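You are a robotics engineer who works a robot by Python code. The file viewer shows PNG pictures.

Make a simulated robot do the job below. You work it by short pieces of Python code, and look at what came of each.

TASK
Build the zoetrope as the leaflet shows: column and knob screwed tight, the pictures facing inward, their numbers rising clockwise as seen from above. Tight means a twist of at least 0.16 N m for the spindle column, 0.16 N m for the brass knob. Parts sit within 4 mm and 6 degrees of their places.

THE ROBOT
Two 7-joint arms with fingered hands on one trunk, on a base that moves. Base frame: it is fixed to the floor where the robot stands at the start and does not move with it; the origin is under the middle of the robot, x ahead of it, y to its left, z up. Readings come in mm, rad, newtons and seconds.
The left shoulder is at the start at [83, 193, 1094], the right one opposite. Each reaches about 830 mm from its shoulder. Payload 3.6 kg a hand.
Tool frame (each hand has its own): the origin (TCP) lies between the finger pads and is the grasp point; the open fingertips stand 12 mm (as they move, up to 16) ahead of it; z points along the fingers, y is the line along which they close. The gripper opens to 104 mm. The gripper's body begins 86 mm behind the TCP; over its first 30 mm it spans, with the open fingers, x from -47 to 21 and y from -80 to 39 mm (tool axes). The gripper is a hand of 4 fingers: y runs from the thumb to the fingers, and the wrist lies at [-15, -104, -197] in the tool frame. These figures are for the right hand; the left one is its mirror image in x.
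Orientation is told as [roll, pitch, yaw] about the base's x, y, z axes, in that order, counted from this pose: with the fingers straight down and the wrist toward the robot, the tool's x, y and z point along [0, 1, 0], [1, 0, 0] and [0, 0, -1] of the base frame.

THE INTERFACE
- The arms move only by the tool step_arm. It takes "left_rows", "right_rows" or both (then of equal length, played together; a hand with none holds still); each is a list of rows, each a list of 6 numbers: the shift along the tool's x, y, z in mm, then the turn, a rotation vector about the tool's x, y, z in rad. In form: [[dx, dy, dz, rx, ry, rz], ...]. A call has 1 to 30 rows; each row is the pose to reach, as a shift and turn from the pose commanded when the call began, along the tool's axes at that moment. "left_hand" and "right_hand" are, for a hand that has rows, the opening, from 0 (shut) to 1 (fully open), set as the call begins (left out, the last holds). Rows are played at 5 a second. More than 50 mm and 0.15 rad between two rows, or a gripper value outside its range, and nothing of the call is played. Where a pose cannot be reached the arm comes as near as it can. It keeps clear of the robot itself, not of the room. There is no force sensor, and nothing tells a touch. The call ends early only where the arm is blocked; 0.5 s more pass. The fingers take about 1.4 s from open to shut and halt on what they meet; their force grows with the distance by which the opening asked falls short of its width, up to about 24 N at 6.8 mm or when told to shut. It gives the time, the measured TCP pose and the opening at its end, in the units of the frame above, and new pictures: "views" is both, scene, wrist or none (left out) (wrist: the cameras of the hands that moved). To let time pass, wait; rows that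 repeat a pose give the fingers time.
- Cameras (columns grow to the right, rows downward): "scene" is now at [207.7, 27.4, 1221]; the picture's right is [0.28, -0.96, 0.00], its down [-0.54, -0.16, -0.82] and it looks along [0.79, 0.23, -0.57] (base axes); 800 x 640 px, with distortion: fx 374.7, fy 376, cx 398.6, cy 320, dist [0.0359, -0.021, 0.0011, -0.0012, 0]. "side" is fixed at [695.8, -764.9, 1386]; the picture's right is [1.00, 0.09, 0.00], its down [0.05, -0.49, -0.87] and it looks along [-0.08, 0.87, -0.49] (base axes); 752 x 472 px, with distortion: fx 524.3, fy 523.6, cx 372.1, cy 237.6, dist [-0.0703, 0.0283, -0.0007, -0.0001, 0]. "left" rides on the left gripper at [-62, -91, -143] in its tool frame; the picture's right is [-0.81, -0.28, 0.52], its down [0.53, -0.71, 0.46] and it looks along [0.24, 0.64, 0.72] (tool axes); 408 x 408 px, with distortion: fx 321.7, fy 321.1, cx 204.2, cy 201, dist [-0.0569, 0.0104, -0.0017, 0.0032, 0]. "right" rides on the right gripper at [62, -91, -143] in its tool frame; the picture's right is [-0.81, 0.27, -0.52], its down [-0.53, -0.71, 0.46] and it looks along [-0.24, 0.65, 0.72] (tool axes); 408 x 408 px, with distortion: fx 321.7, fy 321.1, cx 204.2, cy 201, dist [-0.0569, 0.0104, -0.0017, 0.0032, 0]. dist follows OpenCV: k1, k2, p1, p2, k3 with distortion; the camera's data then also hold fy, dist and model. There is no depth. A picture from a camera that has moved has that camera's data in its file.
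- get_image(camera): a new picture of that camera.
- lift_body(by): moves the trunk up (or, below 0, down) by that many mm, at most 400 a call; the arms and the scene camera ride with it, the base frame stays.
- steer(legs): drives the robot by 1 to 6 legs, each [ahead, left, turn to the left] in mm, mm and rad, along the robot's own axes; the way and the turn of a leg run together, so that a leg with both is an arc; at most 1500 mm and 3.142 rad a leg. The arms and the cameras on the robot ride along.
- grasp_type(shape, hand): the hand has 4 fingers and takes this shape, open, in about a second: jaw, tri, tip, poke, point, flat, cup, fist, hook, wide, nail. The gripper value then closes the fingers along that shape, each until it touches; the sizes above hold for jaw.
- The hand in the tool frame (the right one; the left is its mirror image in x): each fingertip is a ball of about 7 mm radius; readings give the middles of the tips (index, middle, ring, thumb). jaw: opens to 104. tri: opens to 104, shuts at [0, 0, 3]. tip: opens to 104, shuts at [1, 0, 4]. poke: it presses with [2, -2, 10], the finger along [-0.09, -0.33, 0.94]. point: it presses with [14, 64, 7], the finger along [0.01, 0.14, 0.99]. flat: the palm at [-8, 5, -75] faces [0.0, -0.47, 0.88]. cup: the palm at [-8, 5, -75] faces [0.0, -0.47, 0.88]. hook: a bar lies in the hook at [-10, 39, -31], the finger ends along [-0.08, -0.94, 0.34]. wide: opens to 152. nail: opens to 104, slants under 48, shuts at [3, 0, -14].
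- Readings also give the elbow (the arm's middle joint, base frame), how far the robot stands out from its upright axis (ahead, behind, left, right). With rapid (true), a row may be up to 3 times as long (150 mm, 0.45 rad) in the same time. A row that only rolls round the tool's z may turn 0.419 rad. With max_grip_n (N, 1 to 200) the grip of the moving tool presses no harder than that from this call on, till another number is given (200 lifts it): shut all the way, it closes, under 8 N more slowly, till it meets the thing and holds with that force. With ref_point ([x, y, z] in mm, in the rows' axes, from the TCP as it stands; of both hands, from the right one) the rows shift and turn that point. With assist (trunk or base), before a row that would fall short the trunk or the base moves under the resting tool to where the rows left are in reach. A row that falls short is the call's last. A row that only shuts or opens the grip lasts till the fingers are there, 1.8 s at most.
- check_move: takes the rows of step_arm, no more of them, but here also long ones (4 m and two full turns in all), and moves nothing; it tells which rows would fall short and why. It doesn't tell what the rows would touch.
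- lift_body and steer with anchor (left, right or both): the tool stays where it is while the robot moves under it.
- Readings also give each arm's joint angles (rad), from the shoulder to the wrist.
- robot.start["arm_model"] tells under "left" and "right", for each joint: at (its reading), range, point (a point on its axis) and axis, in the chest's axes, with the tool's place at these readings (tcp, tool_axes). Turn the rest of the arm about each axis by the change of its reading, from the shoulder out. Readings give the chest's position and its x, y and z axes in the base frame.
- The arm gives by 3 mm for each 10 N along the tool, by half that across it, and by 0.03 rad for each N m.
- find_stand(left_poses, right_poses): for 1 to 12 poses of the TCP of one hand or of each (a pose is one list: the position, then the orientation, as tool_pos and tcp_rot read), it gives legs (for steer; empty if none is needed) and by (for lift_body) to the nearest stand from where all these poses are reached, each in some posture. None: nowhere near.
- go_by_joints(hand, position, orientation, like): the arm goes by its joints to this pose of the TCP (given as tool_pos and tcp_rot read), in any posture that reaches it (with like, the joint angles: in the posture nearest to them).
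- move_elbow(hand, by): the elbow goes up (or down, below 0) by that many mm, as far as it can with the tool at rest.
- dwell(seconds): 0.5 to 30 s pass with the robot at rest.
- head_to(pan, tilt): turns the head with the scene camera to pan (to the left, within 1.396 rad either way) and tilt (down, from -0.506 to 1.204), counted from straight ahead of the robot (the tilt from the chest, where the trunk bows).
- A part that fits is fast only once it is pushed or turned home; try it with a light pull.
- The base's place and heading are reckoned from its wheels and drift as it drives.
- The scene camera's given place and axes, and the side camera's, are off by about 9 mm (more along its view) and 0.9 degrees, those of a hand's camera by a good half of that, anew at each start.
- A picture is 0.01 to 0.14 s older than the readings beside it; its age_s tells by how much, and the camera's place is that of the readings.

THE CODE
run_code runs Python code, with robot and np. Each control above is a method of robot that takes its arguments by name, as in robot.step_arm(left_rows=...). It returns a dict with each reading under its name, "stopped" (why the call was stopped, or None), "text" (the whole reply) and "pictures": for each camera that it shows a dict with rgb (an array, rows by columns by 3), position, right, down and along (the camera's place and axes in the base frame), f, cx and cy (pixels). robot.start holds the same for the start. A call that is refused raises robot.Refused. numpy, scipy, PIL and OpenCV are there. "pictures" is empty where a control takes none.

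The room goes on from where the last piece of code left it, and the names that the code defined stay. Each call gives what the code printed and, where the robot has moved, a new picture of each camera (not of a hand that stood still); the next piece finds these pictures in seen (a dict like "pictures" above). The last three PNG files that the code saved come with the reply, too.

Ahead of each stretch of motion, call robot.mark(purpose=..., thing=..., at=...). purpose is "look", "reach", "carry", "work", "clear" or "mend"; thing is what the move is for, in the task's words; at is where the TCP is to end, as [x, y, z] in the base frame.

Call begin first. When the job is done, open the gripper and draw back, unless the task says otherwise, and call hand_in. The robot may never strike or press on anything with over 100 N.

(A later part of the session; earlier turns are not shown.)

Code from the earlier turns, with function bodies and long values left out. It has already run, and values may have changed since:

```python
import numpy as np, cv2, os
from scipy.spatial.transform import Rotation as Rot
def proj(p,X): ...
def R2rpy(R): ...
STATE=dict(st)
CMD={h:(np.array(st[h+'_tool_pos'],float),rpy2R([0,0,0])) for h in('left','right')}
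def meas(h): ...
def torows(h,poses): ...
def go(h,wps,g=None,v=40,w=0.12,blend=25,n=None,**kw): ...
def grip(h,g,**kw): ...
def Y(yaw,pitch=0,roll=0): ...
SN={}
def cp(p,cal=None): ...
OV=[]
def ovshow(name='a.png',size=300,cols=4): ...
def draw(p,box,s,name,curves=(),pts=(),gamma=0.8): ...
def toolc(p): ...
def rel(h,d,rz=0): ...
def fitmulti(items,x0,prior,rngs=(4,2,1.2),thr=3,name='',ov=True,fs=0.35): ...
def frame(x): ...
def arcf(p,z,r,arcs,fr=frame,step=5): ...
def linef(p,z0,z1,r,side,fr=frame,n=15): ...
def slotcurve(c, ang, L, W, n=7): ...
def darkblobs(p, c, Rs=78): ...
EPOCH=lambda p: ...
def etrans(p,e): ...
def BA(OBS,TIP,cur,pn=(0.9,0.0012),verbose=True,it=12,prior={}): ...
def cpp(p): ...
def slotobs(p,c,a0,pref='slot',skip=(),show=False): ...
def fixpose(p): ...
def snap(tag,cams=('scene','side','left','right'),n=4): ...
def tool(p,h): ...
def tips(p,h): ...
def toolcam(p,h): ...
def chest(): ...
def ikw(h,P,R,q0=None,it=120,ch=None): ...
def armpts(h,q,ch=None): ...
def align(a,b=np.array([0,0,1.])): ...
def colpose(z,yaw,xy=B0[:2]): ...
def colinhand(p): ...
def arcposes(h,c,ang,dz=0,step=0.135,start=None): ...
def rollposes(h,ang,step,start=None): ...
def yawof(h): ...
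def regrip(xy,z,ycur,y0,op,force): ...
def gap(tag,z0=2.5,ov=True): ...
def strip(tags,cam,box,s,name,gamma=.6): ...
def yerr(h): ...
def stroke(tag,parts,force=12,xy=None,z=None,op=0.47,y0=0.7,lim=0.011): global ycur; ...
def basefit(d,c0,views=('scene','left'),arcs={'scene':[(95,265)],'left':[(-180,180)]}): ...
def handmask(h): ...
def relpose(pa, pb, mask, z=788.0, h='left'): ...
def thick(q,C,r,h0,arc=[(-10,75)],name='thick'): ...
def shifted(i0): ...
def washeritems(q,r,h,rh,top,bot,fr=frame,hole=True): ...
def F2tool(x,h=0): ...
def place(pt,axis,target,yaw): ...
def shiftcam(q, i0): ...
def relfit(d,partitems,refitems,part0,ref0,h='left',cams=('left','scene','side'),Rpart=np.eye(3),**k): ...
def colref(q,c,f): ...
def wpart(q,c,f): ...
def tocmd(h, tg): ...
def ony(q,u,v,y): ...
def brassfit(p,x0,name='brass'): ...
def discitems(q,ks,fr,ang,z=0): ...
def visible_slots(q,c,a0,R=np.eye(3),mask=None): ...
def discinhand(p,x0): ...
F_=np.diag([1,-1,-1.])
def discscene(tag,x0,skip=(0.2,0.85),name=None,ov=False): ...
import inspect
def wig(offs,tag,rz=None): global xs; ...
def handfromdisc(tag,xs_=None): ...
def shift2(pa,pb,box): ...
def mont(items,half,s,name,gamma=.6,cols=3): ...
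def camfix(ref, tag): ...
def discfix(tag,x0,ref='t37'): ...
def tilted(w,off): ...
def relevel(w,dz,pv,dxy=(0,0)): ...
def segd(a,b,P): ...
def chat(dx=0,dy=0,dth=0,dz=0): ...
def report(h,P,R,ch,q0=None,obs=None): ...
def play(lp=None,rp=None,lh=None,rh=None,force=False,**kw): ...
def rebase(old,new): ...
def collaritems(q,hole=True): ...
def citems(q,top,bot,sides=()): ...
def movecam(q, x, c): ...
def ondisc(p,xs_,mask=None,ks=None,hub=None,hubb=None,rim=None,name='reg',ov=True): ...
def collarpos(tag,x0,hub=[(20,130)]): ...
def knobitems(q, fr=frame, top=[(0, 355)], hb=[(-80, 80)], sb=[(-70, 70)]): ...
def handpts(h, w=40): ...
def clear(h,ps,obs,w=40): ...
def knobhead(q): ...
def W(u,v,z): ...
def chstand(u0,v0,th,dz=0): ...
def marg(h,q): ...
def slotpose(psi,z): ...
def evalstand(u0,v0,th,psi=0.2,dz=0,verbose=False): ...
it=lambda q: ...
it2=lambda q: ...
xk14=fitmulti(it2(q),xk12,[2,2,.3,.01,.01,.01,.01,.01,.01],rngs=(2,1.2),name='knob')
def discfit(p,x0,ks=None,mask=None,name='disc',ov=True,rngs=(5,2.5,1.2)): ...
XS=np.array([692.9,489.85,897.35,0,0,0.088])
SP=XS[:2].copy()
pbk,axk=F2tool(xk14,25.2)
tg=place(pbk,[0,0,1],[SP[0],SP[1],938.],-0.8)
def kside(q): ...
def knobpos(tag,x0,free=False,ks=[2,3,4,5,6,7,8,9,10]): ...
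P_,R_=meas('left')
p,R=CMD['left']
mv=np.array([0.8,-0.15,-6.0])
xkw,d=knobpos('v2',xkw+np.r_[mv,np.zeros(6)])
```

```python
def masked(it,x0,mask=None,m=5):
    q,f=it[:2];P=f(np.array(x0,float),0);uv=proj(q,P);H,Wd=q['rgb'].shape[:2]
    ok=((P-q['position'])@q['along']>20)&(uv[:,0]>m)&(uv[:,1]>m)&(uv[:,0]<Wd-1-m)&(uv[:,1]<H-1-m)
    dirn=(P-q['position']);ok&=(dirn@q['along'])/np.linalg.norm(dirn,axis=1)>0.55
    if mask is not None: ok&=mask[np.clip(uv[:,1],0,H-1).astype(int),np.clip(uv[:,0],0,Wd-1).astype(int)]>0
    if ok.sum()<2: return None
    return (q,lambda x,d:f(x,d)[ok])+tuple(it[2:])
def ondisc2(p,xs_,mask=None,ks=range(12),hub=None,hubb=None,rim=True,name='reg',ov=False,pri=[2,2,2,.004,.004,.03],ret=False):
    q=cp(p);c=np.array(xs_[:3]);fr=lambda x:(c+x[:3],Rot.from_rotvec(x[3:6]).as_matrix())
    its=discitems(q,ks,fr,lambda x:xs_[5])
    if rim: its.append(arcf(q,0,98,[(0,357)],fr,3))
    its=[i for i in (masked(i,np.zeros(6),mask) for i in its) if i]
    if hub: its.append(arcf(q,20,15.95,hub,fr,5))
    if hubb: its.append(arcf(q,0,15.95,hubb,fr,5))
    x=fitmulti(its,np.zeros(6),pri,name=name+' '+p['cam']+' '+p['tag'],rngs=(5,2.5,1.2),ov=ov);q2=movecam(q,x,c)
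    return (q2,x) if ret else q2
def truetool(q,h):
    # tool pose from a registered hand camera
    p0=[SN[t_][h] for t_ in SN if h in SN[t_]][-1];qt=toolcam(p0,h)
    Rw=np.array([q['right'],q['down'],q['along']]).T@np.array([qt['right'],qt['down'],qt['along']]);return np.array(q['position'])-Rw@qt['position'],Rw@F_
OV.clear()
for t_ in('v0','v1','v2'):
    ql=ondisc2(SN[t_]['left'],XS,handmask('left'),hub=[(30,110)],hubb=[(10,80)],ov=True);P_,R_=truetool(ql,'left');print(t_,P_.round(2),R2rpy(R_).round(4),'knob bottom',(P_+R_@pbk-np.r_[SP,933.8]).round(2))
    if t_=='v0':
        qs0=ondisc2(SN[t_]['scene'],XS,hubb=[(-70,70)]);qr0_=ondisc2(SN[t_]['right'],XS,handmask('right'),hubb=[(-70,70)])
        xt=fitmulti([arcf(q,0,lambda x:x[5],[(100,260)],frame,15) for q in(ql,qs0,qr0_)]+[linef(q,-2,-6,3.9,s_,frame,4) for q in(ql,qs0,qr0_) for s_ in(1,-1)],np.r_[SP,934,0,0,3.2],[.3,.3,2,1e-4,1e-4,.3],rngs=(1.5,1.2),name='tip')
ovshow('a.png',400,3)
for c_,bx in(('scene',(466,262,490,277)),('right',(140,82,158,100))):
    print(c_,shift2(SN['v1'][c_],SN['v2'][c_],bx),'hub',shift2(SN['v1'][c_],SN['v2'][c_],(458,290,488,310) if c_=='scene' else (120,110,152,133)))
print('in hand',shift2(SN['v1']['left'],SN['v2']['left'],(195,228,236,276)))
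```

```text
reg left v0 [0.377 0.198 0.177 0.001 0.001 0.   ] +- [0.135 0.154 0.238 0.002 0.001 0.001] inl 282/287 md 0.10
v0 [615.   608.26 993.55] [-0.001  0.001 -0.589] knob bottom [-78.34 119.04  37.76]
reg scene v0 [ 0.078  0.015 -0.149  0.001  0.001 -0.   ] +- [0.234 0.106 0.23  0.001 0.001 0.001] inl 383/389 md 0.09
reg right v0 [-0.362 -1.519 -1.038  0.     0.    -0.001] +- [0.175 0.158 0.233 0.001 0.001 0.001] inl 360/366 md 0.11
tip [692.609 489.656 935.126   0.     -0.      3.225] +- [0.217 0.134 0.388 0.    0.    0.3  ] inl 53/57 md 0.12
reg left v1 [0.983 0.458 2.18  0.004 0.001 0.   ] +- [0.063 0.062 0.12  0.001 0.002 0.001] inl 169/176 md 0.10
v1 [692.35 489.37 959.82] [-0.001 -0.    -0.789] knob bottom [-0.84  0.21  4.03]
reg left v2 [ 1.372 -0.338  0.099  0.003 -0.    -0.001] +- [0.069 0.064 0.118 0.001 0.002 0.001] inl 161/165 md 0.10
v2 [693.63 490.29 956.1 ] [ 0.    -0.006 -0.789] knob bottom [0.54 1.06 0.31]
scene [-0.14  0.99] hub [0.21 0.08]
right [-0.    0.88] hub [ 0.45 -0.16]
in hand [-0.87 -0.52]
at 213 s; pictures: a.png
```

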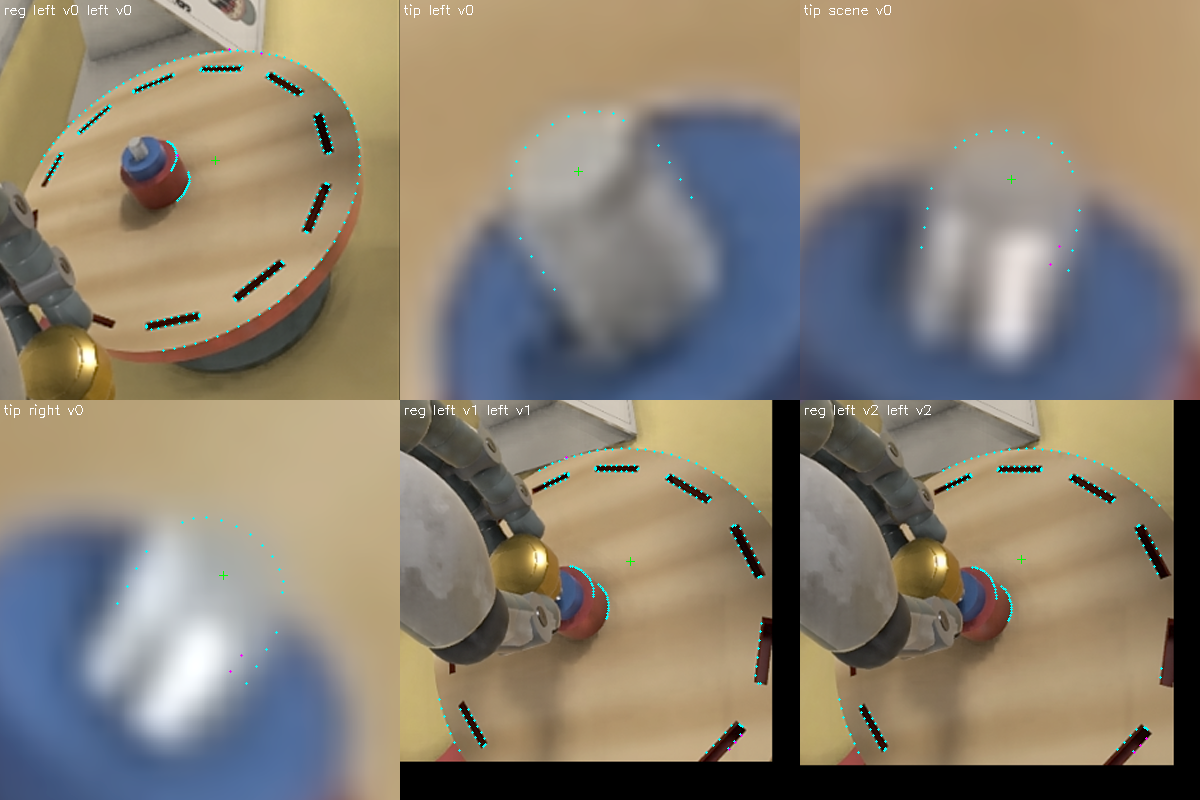

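```python
TIPW=np.array([692.7,489.7,935.1])
def khand(tag,cams=('scene','right','left'),hub=[(40,100)]):
    snap(tag,cams);ql,x=ondisc2(SN[tag]['left'],XS,handmask('left'),hub=hub,hubb=[(20,80)],ret=True);P_,R_=truetool(ql,'left')
    print(tag,'true TCP',P_.round(2),R2rpy(R_).round(4),'vs cmd',(P_-CMD['left'][0]).round(2),'knob bottom',(P_+R_@pbk-TIPW).round(2),'disc turn',x[5].round(4),STATE['left_fingertips'],'in hand',shift2(SN['v1']['left'],SN[tag]['left'],(195,228,236,276)));return P_,R_
p,R=CMD['left'];play(lp=[(p+np.array(d_),R) for d_ in[(-.4,-.5,1.8),(-.7,-.9,1.8),(-.7,-.9,-0.5)]]);khand('v3')
mont([(t_,c_,[SP[0],SP[1],940]) for t_ in('v2','v3') for c_ in('scene','right','left')],40,6,'b.png',gamma=.8)
```

```text
left pos [693.6 488.5 955.1] rpy [-0.001 -0.001 -0.789] err [0.3 0.4 1.6] [-0.001  0.     0.011] w 23.8 q [ 2.2   0.78 -1.48  1.76  1.71 -1.05 -0.12]
reg left v3 [ 0.748 -0.339  1.281  0.001  0.001 -0.   ] +- [0.063 0.06  0.113 0.001 0.002 0.001] inl 168/173 md 0.10
v3 true TCP [692.77 488.89 953.82] [-0.001 -0.003 -0.789] vs cmd [-0.5   0.8   0.33] knob bottom [-0.18 -0.15 -3.27] disc turn -0.0001 [[-8.3, 16.8, 3.1], [9.6, 18.3, 4.4], [25.5, -5.1, -65.2], [0.4, -20.9, 3.3]] in hand [-0.36 -0.48]
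at 214 s; pictures: scene, side, b.png
```

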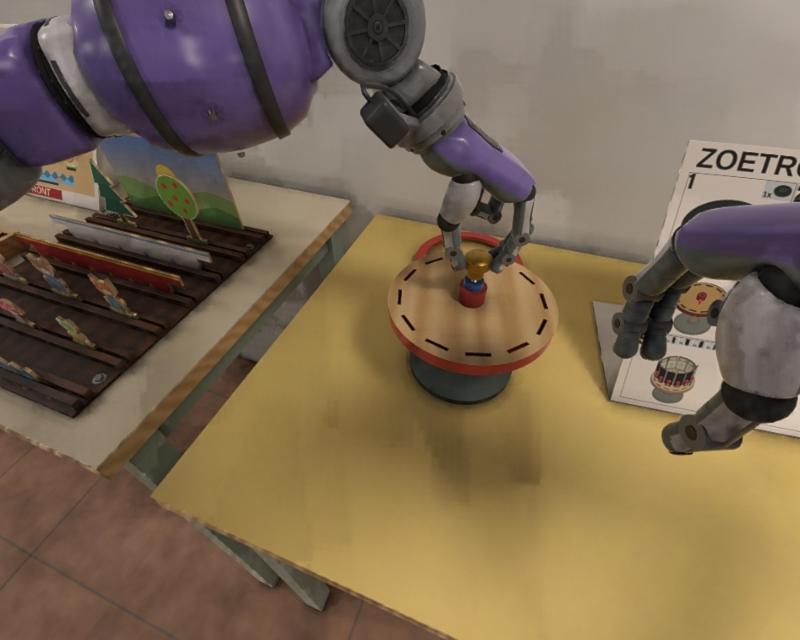

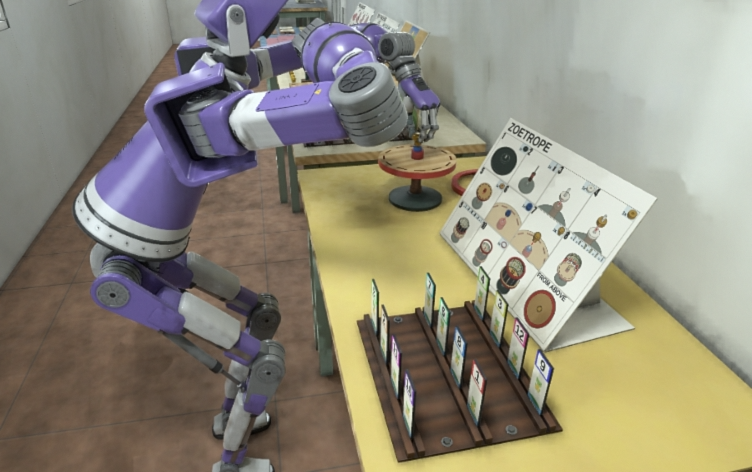

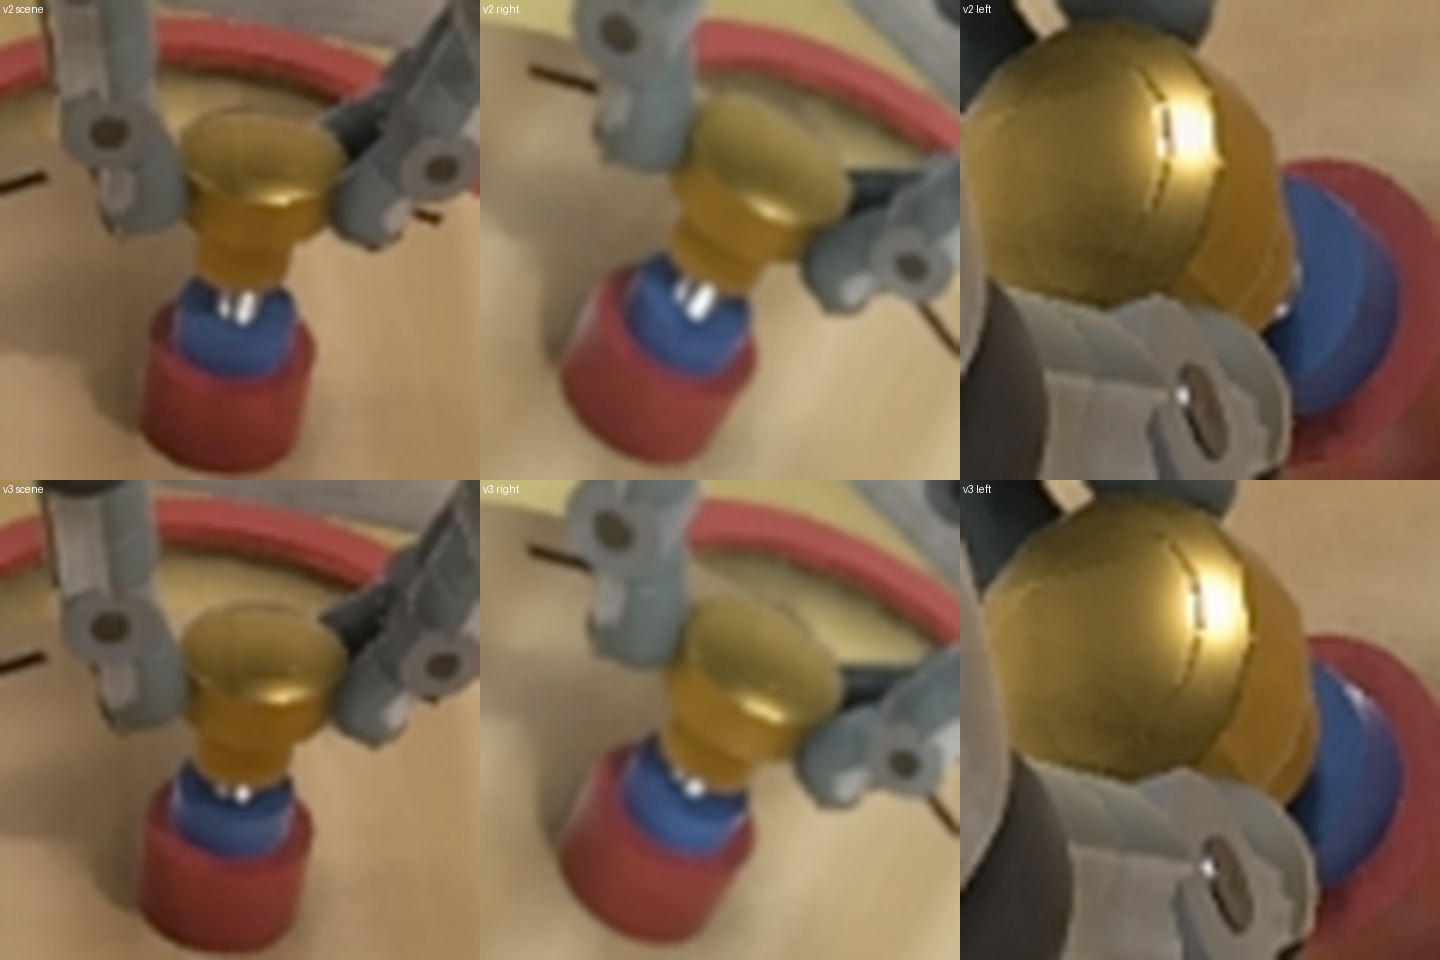

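```python
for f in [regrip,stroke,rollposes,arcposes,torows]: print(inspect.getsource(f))
print([l for l in STATE['text'].split('\n') if 'allow' in l])
for ang in (1.5,1.65,1.8,-1.7,-1.9):
    ps=rollposes('left',ang);print(ang,robot.check_move(left_rows=torows('left',ps))['text'].split('\n')[0][:200])
```

```text
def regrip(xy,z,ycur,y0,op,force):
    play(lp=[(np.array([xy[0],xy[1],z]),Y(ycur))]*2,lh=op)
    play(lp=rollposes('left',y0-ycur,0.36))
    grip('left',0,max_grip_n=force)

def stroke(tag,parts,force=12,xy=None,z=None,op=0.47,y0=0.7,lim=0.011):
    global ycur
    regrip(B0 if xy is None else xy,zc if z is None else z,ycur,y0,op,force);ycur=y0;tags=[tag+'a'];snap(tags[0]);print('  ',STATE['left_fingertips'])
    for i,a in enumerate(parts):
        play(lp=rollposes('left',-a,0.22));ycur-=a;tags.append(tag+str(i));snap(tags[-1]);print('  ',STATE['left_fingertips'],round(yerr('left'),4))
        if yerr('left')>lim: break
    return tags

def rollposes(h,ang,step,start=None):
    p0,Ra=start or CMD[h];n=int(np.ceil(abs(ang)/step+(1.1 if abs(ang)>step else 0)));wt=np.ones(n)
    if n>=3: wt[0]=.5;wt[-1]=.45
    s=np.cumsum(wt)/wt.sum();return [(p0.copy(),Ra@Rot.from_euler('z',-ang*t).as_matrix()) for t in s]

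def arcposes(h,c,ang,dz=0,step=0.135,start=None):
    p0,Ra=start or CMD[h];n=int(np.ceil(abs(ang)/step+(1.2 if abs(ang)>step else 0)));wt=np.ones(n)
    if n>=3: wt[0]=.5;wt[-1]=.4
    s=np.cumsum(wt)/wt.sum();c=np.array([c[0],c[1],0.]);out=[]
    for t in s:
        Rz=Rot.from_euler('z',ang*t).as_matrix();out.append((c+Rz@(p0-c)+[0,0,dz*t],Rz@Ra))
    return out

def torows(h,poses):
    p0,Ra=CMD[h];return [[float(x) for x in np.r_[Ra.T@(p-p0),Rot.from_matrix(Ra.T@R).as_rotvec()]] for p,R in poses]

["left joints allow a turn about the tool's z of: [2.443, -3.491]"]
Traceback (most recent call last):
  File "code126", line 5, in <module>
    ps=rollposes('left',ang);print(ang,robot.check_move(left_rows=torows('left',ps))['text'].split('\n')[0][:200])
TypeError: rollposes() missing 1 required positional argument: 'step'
at 214 s; pictures: none, as the robot has not moved
```

```python
for ang in (1.6,2.0,2.4,2.8,-1.6,-1.9,-2.2,-2.4):
    ps=rollposes('left',ang,0.3);print(ang,robot.check_move(left_rows=torows('left',ps))['text'].split('\n')[0][:200])
q=np.array(STATE['left_joint angles'])
for yaw in np.arange(-0.8,2.1,0.4): q=report('left',np.r_[SP,950],Y(yaw),chest(),q)
q=np.array(STATE['left_joint angles'])
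for yaw in np.arange(-1.2,-3.3,-0.4): q=report('left',np.r_[SP,950],Y(yaw),chest(),q)
```

```text
1.6 every row is in reach
2.0 every row is in reach
2.4 every row is in reach
2.8 every row is in reach
-1.6 every row is in reach
-1.9 every row is in reach
-2.2 every row is in reach
-2.4 every row is in reach
left [693. 490. 950.] [ 0.   0.  -0.8] e 0.0 q [ 2.14  0.77 -1.41  1.76  1.68 -1.09 -0.13] el [ 391.  731. 1100.] wr [ 631.  575. 1147.] d 427 {'leaf': (349, 335, 204), 'zoe': (236, 191, 16)}
left [693. 490. 950.] [ 0.   0.  -0.4] e 0.0 q [ 2.17  0.79 -1.43  1.92  1.36 -1.12  0.47] el [ 387.  733. 1106.] wr [ 603.  544. 1147.] d 393 {'leaf': (354, 317, 204), 'zoe': (236, 192, 16)}
left [693. 490. 950.] [0. 0. 0.] e 0.0 q [ 2.19  0.73 -1.45  2.    1.13 -1.32  1.  ] el [ 402.  723. 1110.] wr [ 588.  505. 1147.] d 373 {'leaf': (348, 290, 204), 'zoe': (236, 192, 16)}
left [693. 490. 950.] [0.  0.  0.4] e 0.0 q [ 2.26  0.62 -1.54  2.    1.06 -1.55  1.46] el [ 428.  701. 1128.] wr [ 591.  463. 1147.] d 374 {'leaf': (331, 255, 204), 'zoe': (237, 192, 16)}
left [693. 490. 950.] [0.  0.  0.8] e 0.0 q [ 2.41  0.48 -1.72  1.91  1.18 -1.68  1.89] el [ 452.  667. 1169.] wr [ 609.  425. 1147.] d 395 {'leaf': (305, 217, 204), 'zoe': (237, 192, 16)}
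left [693. 490. 950.] [0.  0.  1.2] e 0.0 q [ 2.53  0.32 -1.87  1.75  1.4  -1.75  2.24] el [ 470.  625. 1203.] wr [ 641.  398. 1147.] d 430 {'leaf': (272, 178, 204), 'zoe': (237, 192, 16)}
left [693. 490. 950.] [0.  0.  1.6] e 0.0 q [ 2.59  0.18 -2.    1.54  1.66 -1.79  2.5 ] el [ 484.  584. 1220.] wr [ 681.  385. 1147.] d 471 {'leaf': (235, 146, 199), 'zoe': (236, 191, 16)}
left [693. 490. 950.] [0. 0. 2.] e 0.0 q [ 2.61  0.06 -2.12  1.31  1.92 -1.84  2.71] el [ 495.  551. 1223.] wr [ 723.  389. 1147.] d 511 {'leaf': (199, 132, 186), 'zoe': (236, 191, 16)}
left [693. 490. 950.] [ 0.   0.  -1.2] e 0.0 q [ 2.1   0.69 -1.34  1.56  1.92 -1.26 -0.67] el [ 413.  716. 1091.] wr [ 669.  593. 1147.] d 468 {'leaf': (333, 343, 204), 'zoe': (236, 191, 16)}
left [693. 490. 950.] [ 0.   0.  -1.6] e 0.0 q [ 2.08  0.55 -1.29  1.33  2.04 -1.52 -1.11] el [ 444.  688. 1086.] wr [ 711.  594. 1147.] d 509 {'leaf': (307, 338, 204), 'zoe': (234, 191, 16)}
left [693. 490. 950.] [ 0.  0. -2.] e 0.0 q [ 2.15  0.41 -1.38  1.09  2.14 -1.74 -1.52] el [ 474.  653. 1102.] wr [ 750.  579. 1147.] d 543 {'leaf': (274, 321, 204), 'zoe': (227, 191, 16)}
left [693. 490. 950.] [ 0.   0.  -2.4] e 0.0 q [ 2.25  0.25 -1.6   0.88  2.24 -1.92 -1.96] el [ 498.  611. 1127.] wr [ 780.  549. 1147.] d 568 {'leaf': (237, 292, 204), 'zoe': (220, 191, 16)}
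left [693. 490. 950.] [ 0.   0.  -2.8] e 28.1 q [ 2.38  0.09 -1.98  0.75  2.41 -1.96 -2.45] el [ 512.  565. 1158.] wr [ 796.  511. 1148.] d 580 {'leaf': (201, 255, 191), 'zoe': (220, 191, 16)}
left [693. 490. 950.] [0.   0.   3.08] e 41.5 q [ 2.46 -0.01 -2.18  0.76  2.4  -1.96 -2.86] el [ 516.  535. 1176.] wr [ 797.  469. 1148.] d 579 {'leaf': (174, 213, 169), 'zoe': (223, 191, 16)}
at 214 s; pictures: scene, side
```

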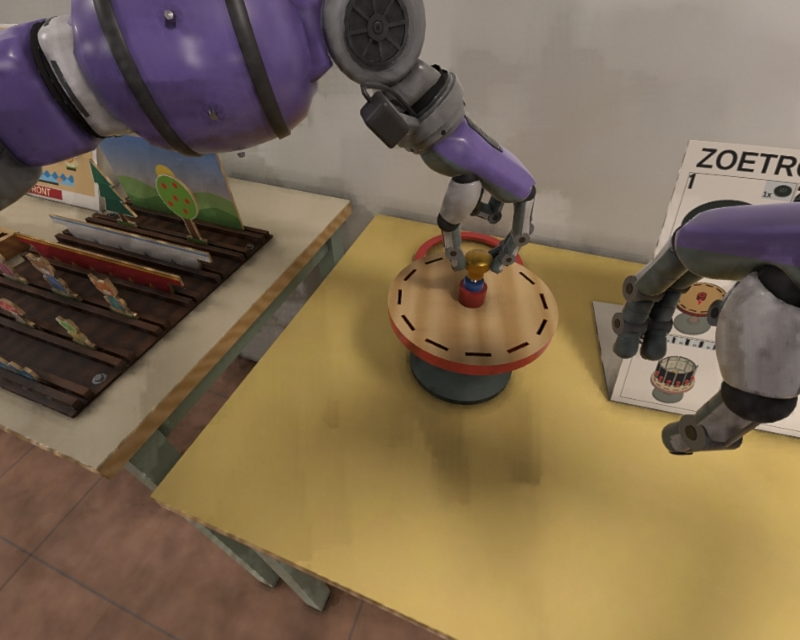

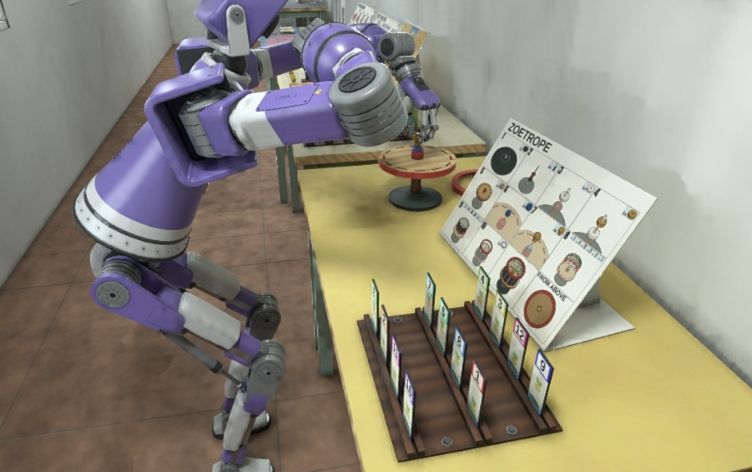

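```python
robot.mark(purpose='work',thing='brass knob',at=[693,490,948])
B0=np.array([693.1,489.1]);zc=952.6;ycur=-0.8
def hsee(tag,cams=('scene','left')):
    snap(tag,cams);ql,x=ondisc2(SN[tag]['left'],XS,handmask('left'),hubb=[(20,80)],ret=True);P_,R_=truetool(ql,'left')
    print('  ',tag,'true TCP',P_.round(2),R2rpy(R_).round(4),'vs cmd',(P_-CMD['left'][0]).round(2),'disc turn',x[5].round(4),STATE['left_fingertips'],'in hand',shift2(SN['v1']['left'],SN[tag]['left'],(195,228,236,276)));return P_,R_
st=(np.r_[B0,zc],Y(ycur));play(lp=[st]+rollposes('left',2.1,0.24,start=st));ycur=1.3;hsee('v4')
play(lp=rollposes('left',-3.9,0.24));ycur=-2.6;hsee('v5')
mont([(t_,c_,[SP[0],SP[1],940]) for c_ in('scene','left') for t_ in('v3','v4','v5')],40,6,'b.png',gamma=.8)
```

```text
left pos [696.2 490.5 952. ] rpy [ 0.    -0.001  1.311] err [ 3.1  1.4 -0.6] [ 0.001 -0.     0.011] w 21.3 q [ 2.52  0.29 -1.86  1.68  1.44 -1.8   2.3 ]
reg left v4 [ 1.564  0.023  0.915 -0.004 -0.002  0.002] +- [0.052 0.076 0.119 0.002 0.002 0.001] inl 160/163 md 0.11
   v4 true TCP [694.74 490.27 951.08] [ 0.003 -0.004  1.309] vs cmd [ 1.64  1.17 -1.52] disc turn 0.0017 [[-9.6, 16.0, 4.3], [9.6, 18.3, 4.4], [25.1, -3.8, -65.7], [-2.7, -20.7, 3.0]] in hand [-1.77 -2.95]
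Traceback (most recent call last):
  File "code128", line 8, in <module>
    play(lp=rollposes('left',-3.9,0.24));ycur=-2.6;hsee('v5')
    ~~~~^^^^^^^^^^^^^^^^^^^^^^^^^^^^^^^^
  File "code97", line 9, in play
    if 'fall short' in t or 'every row' not in t: raise RuntimeError(t[:900])
                                                  ^^^^^^^^^^^^^^^^^^^^^^^^^^^
RuntimeError: left hand would fall short: row 15, 16, 17, 18 (row 15: joint 3, 7 at its end (1 is at the shoulder); short by 3.0 mm and 1.484 rad; another posture of the arm reaches the last pose; with assist the robot looks for a place from which the rows are in reach)
left fingertips at the last pose, as now bent (base frame): [[676.0, 490.0, 948.0], [684.0, 474.0, 948.0], [711.0, 471.0, 1018.0], [711.0, 504.0, 949.0]]
at 217 s; pictures: scene, left, side
```

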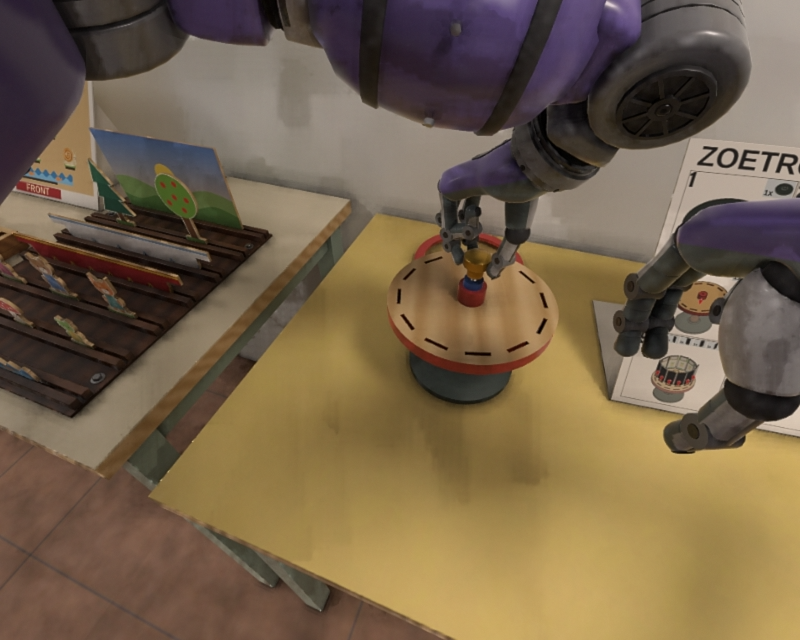

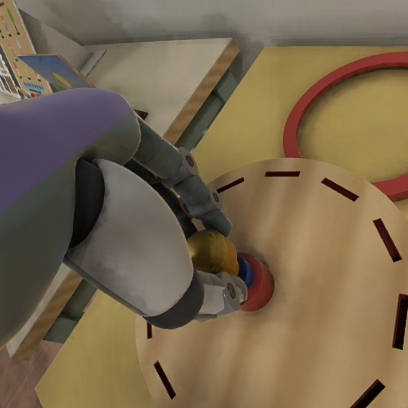

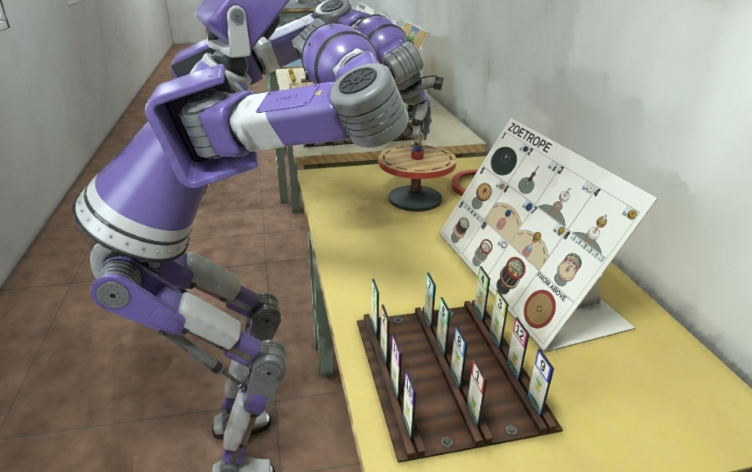

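```python
def torows(h,poses):
    p0,Ra=CMD[h];out=[];prev=np.zeros(3)
    for p,R in poses:
        rv=Rot.from_matrix(Ra.T@R).as_rotvec();n=np.linalg.norm(rv)
        if n>1e-6:
            alt=rv/n*(n-2*np.pi)
            if np.linalg.norm(alt-prev)<np.linalg.norm(rv-prev): rv=alt
        prev=rv;out.append([float(x) for x in np.r_[Ra.T@(p-p0),rv]])
    return out
print(robot.check_move(left_rows=torows('left',rollposes('left',-3.9,0.24)))['text'].split('\n')[0][:300])
snap('v4',('scene','left','right'))
mont([(t_,c_,[SP[0],SP[1],940]) for t_ in('v3','v4') for c_ in('scene','right','left')],40,6,'b.png',gamma=.8)
for c_,bx,hb in(('scene',(468,271,484,280),(458,292,488,310)),):
    print(c_,shift2(SN['v3'][c_],SN['v4'][c_],bx),'hub',shift2(SN['v3'][c_],SN['v4'][c_],hb),'base',shift2(SN['v3'][c_],SN['v4'][c_],(405,370,515,408)))
```

```text
every row is in reach
scene [-0.22 -0.87] hub [-0.25 -0.91] base [-0.19 -0.45]
at 217 s; pictures: scene, side, b.png
```

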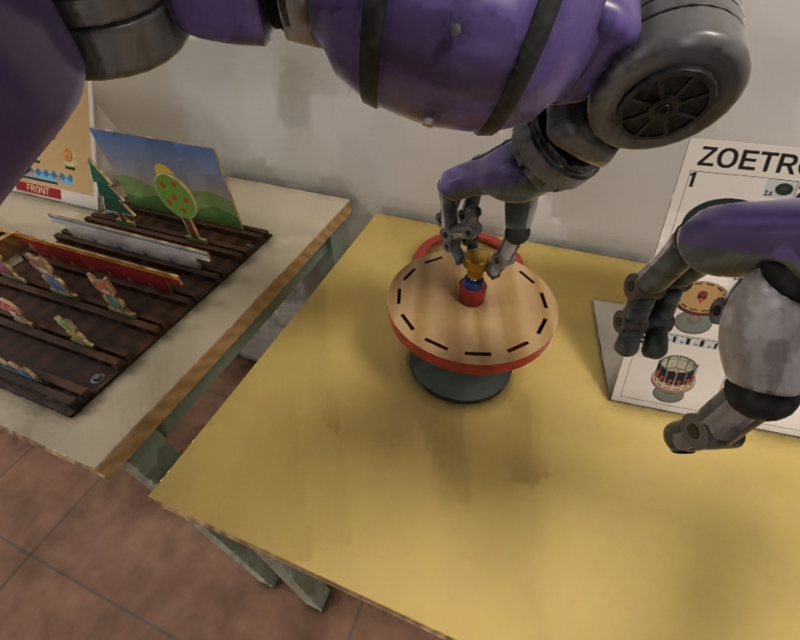

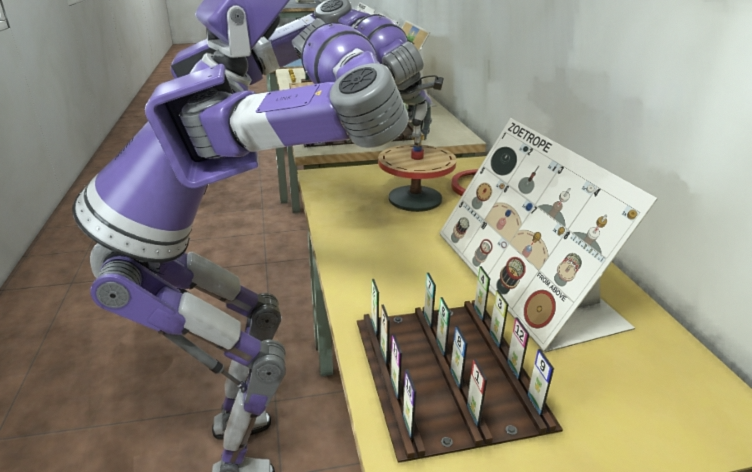

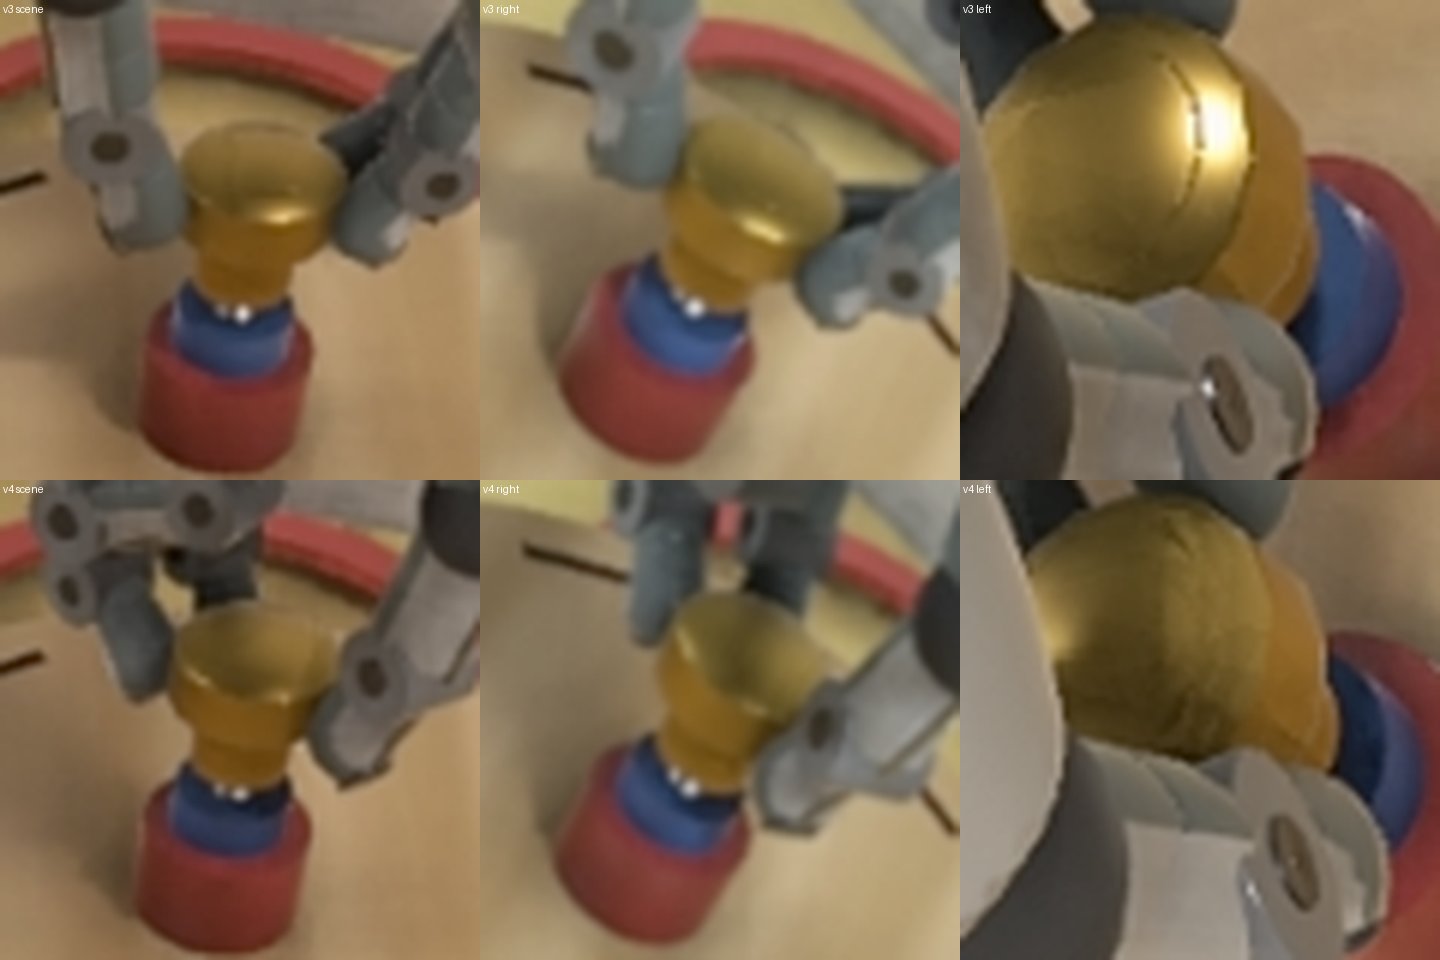

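```python
YS=[-2.6,-0.8,1.3];OFF=np.array([[-0.4,0.5,0.],[-0.45,0.7,0.0],[1.4,1.0,-1.5]])  # true minus commanded, by yaw
def offy(y): return np.array([np.interp(y,YS,OFF[:,k]) for k in range(3)])
KAX=np.array([692.75,489.7])
def yawposes(y0,y1,z0,z1,step):
    n=int(np.ceil(abs(y1-y0)/step+(1.1 if abs(y1-y0)>step else 0)));wt=np.ones(n)
    if n>=3: wt[0]=.5;wt[-1]=.45
    s=np.cumsum(wt)/wt.sum();return [(np.r_[KAX,z0+(z1-z0)*t]-offy(y0+(y1-y0)*t),Y(y0+(y1-y0)*t)) for t in s]
zt=954.3
p,R=CMD['left'];play(lp=[(p,R),(np.r_[KAX,zt]-offy(1.3),Y(1.3))],lh=0.36);grip('left',0,max_grip_n=8);hsee('v5')
try:
    play(lp=yawposes(1.3,-2.6,zt-0.8,zt-1.6,0.24));ycur=-2.6;hsee('v6')
    mont([(t_,c_,[SP[0],SP[1],940]) for c_ in('scene','left') for t_ in('v4','v5','v6')],40,6,'b.png',gamma=.8)
except robot.Refused as e: print('refused',e)
```

```text
left pos [692.8 490.6 955.3] rpy [0.005 0.    1.306] err [ 1.4  1.9 -0.5] [0.001 0.005 0.006] w 37.9 q [ 2.52  0.29 -1.86  1.69  1.44 -1.81  2.3 ]
left pos [692.8 490.5 955.1] rpy [0.005 0.    1.306] err [ 1.4  1.8 -0.7] [0.001 0.005 0.006] w 23.1 q [ 2.52  0.29 -1.86  1.69  1.44 -1.81  2.3 ]
reg left v5 [ 1.04  -0.882  0.65  -0.003  0.001 -0.001] +- [0.057 0.073 0.12  0.002 0.002 0.001] inl 154/158 md 0.10
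   v5 true TCP [691.71 491.18 954.45] [ 0.005 -0.004  1.307] vs cmd [ 0.36  2.48 -1.35] disc turn -0.0009 [[-9.5, 17.1, 2.8], [8.6, 16.2, 4.3], [25.5, -6.9, -61.1], [0.2, -21.6, 2.4]] in hand [ 4.75 -1.67]
left pos [694.3 488.6 954.4] rpy [ 0.008 -0.003 -2.596] err [ 1.1 -0.6  1.7] [-0.008 -0.002  0.004] w 22.8 q [ 2.26  0.17 -1.64  0.78  2.22 -2.02 -2.17]
reg left v6 [ 1.15   0.03   1.707 -0.001  0.    -0.001] +- [0.096 0.062 0.118 0.002 0.002 0.001] inl 136/143 md 0.10
   v6 true TCP [693.12 488.54 952.69] [ 0.008 -0.002 -2.595] vs cmd [-0.03 -0.66 -0.01] disc turn -0.0014 [[-8.5, 17.9, 4.4], [8.5, 17.2, 4.1], [24.6, -3.7, -65.9], [0.4, -20.4, 3.3]] in hand [ 1.9  -2.24]
at 224 s; pictures: scene, left, side, b.png
```

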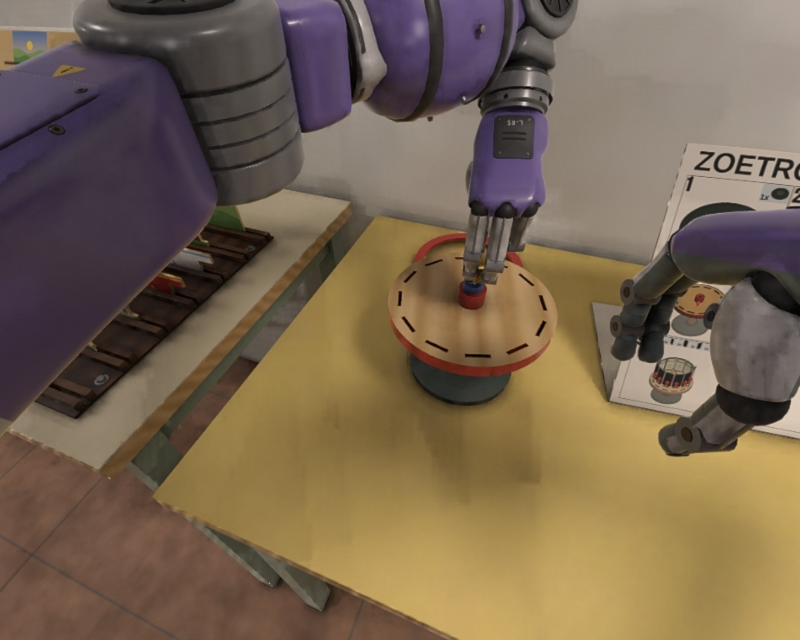

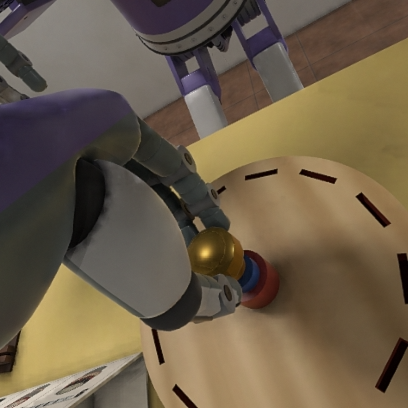

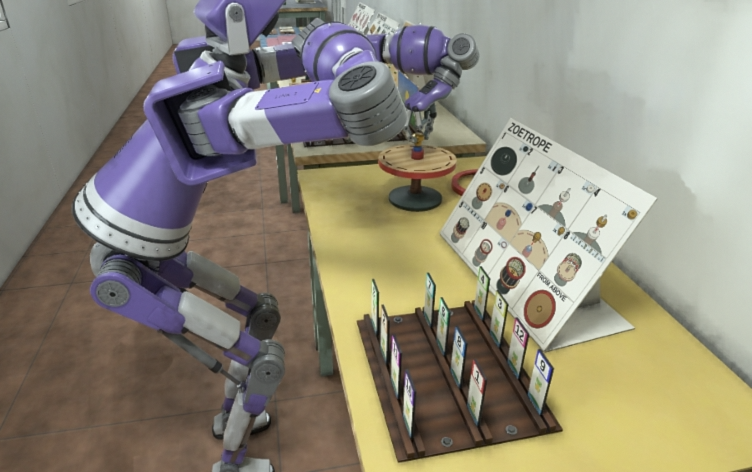

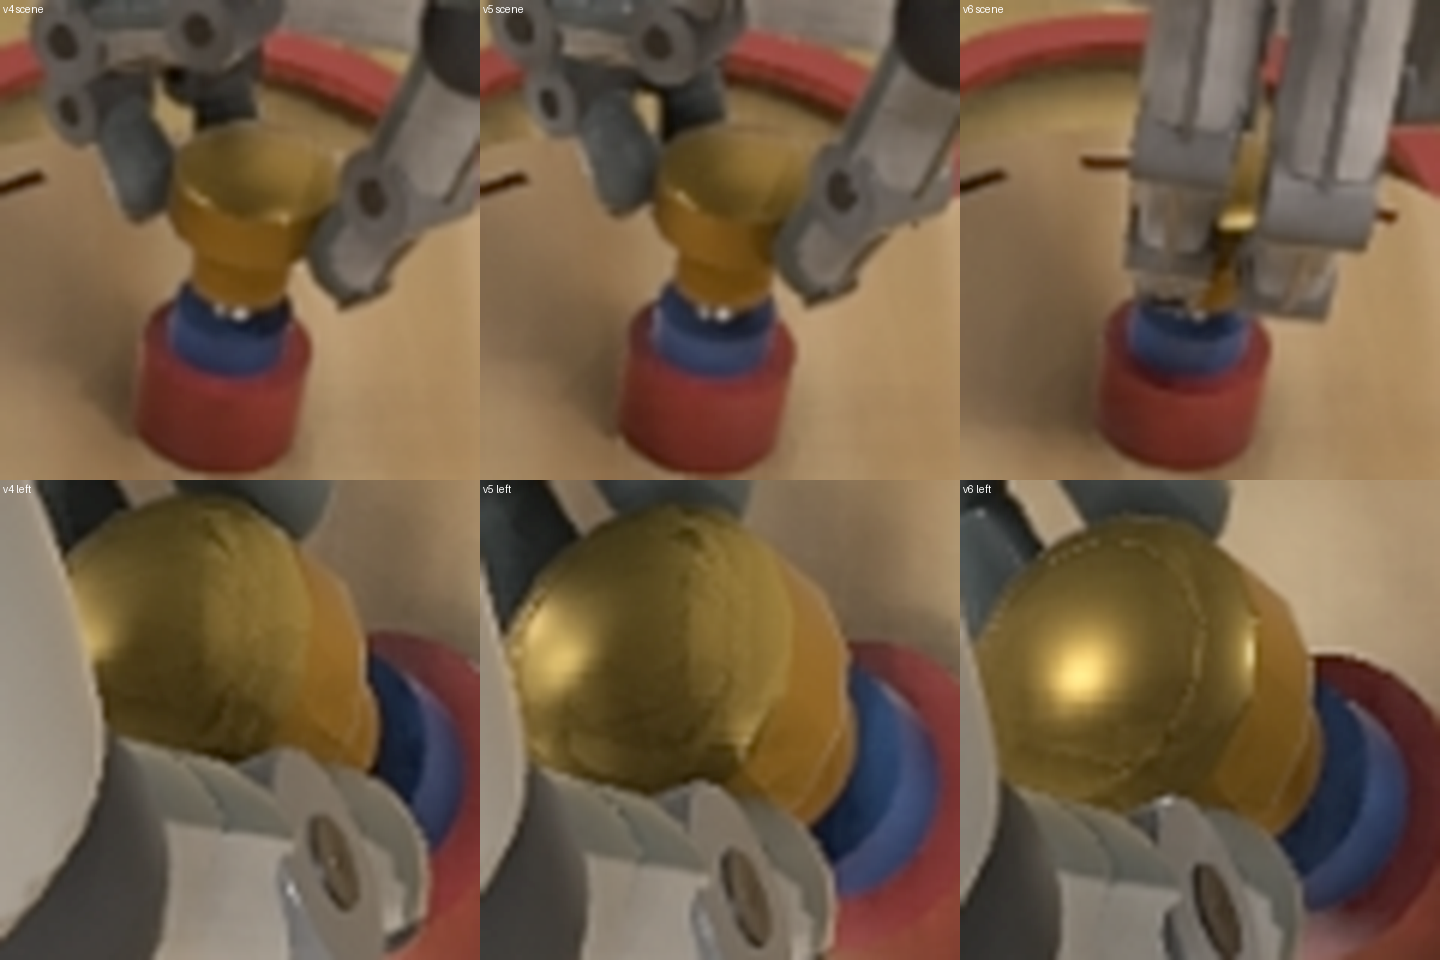

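```python
OFF=np.array([[0.1,-1.0,0.],[-0.45,0.7,0.0],[0.8,1.9,-1.4]])
def kreturn(z,y0=1.3,force=8,op=0.42):
    global ycur
    ps=yawposes(ycur,y0,CMD['left'][0][2]+offy(ycur)[2],z,0.37);play(lp=[CMD['left']]+ps,lh=op);ycur=y0
def kheight(tag,ref='v5'):
    a=shift2(SN[ref]['scene'],SN[tag]['scene'],(463,255,476,268));b=shift2(SN[ref]['scene'],SN[tag]['scene'],(458,294,488,310));print('   knob px',a,'hub px',b,'down mm ~',round((a[1]-b[1])*1.42,2))
kreturn(953.8);snap('v7',('scene','left','right'));kheight('v7')
def kside2(q): return [arcf(q,lambda x:-x[8],lambda x:x[7],[(-80,80)],frame,10),arcf(q,-0.8,lambda x:x[5],[(100,260)],frame,10)]+[linef(q,-18,-24,lambda x:x[7],s_,frame,5) for s_ in(1,-1)]+[linef(q,-3,-10,lambda x:x[5],s_,frame,5) for s_ in(1,-1)]
mont([(t_,c_,[SP[0],SP[1],940]) for t_ in('v4','v7') for c_ in('scene','right','left')],40,6,'b.png',gamma=.8)
```

```text
left pos [694.4 490.8 954.4] rpy [ 0.002 -0.001  1.307] err [ 2.4  3.  -0.8] [0.002 0.002 0.007] w 43.3 q [ 2.6   0.26 -1.97  1.69  1.51 -1.71  2.31]
   knob px [0.87 4.41] hub px [-0.43  2.03] down mm ~ 3.38
at 228 s; pictures: scene, left, side, b.png
```

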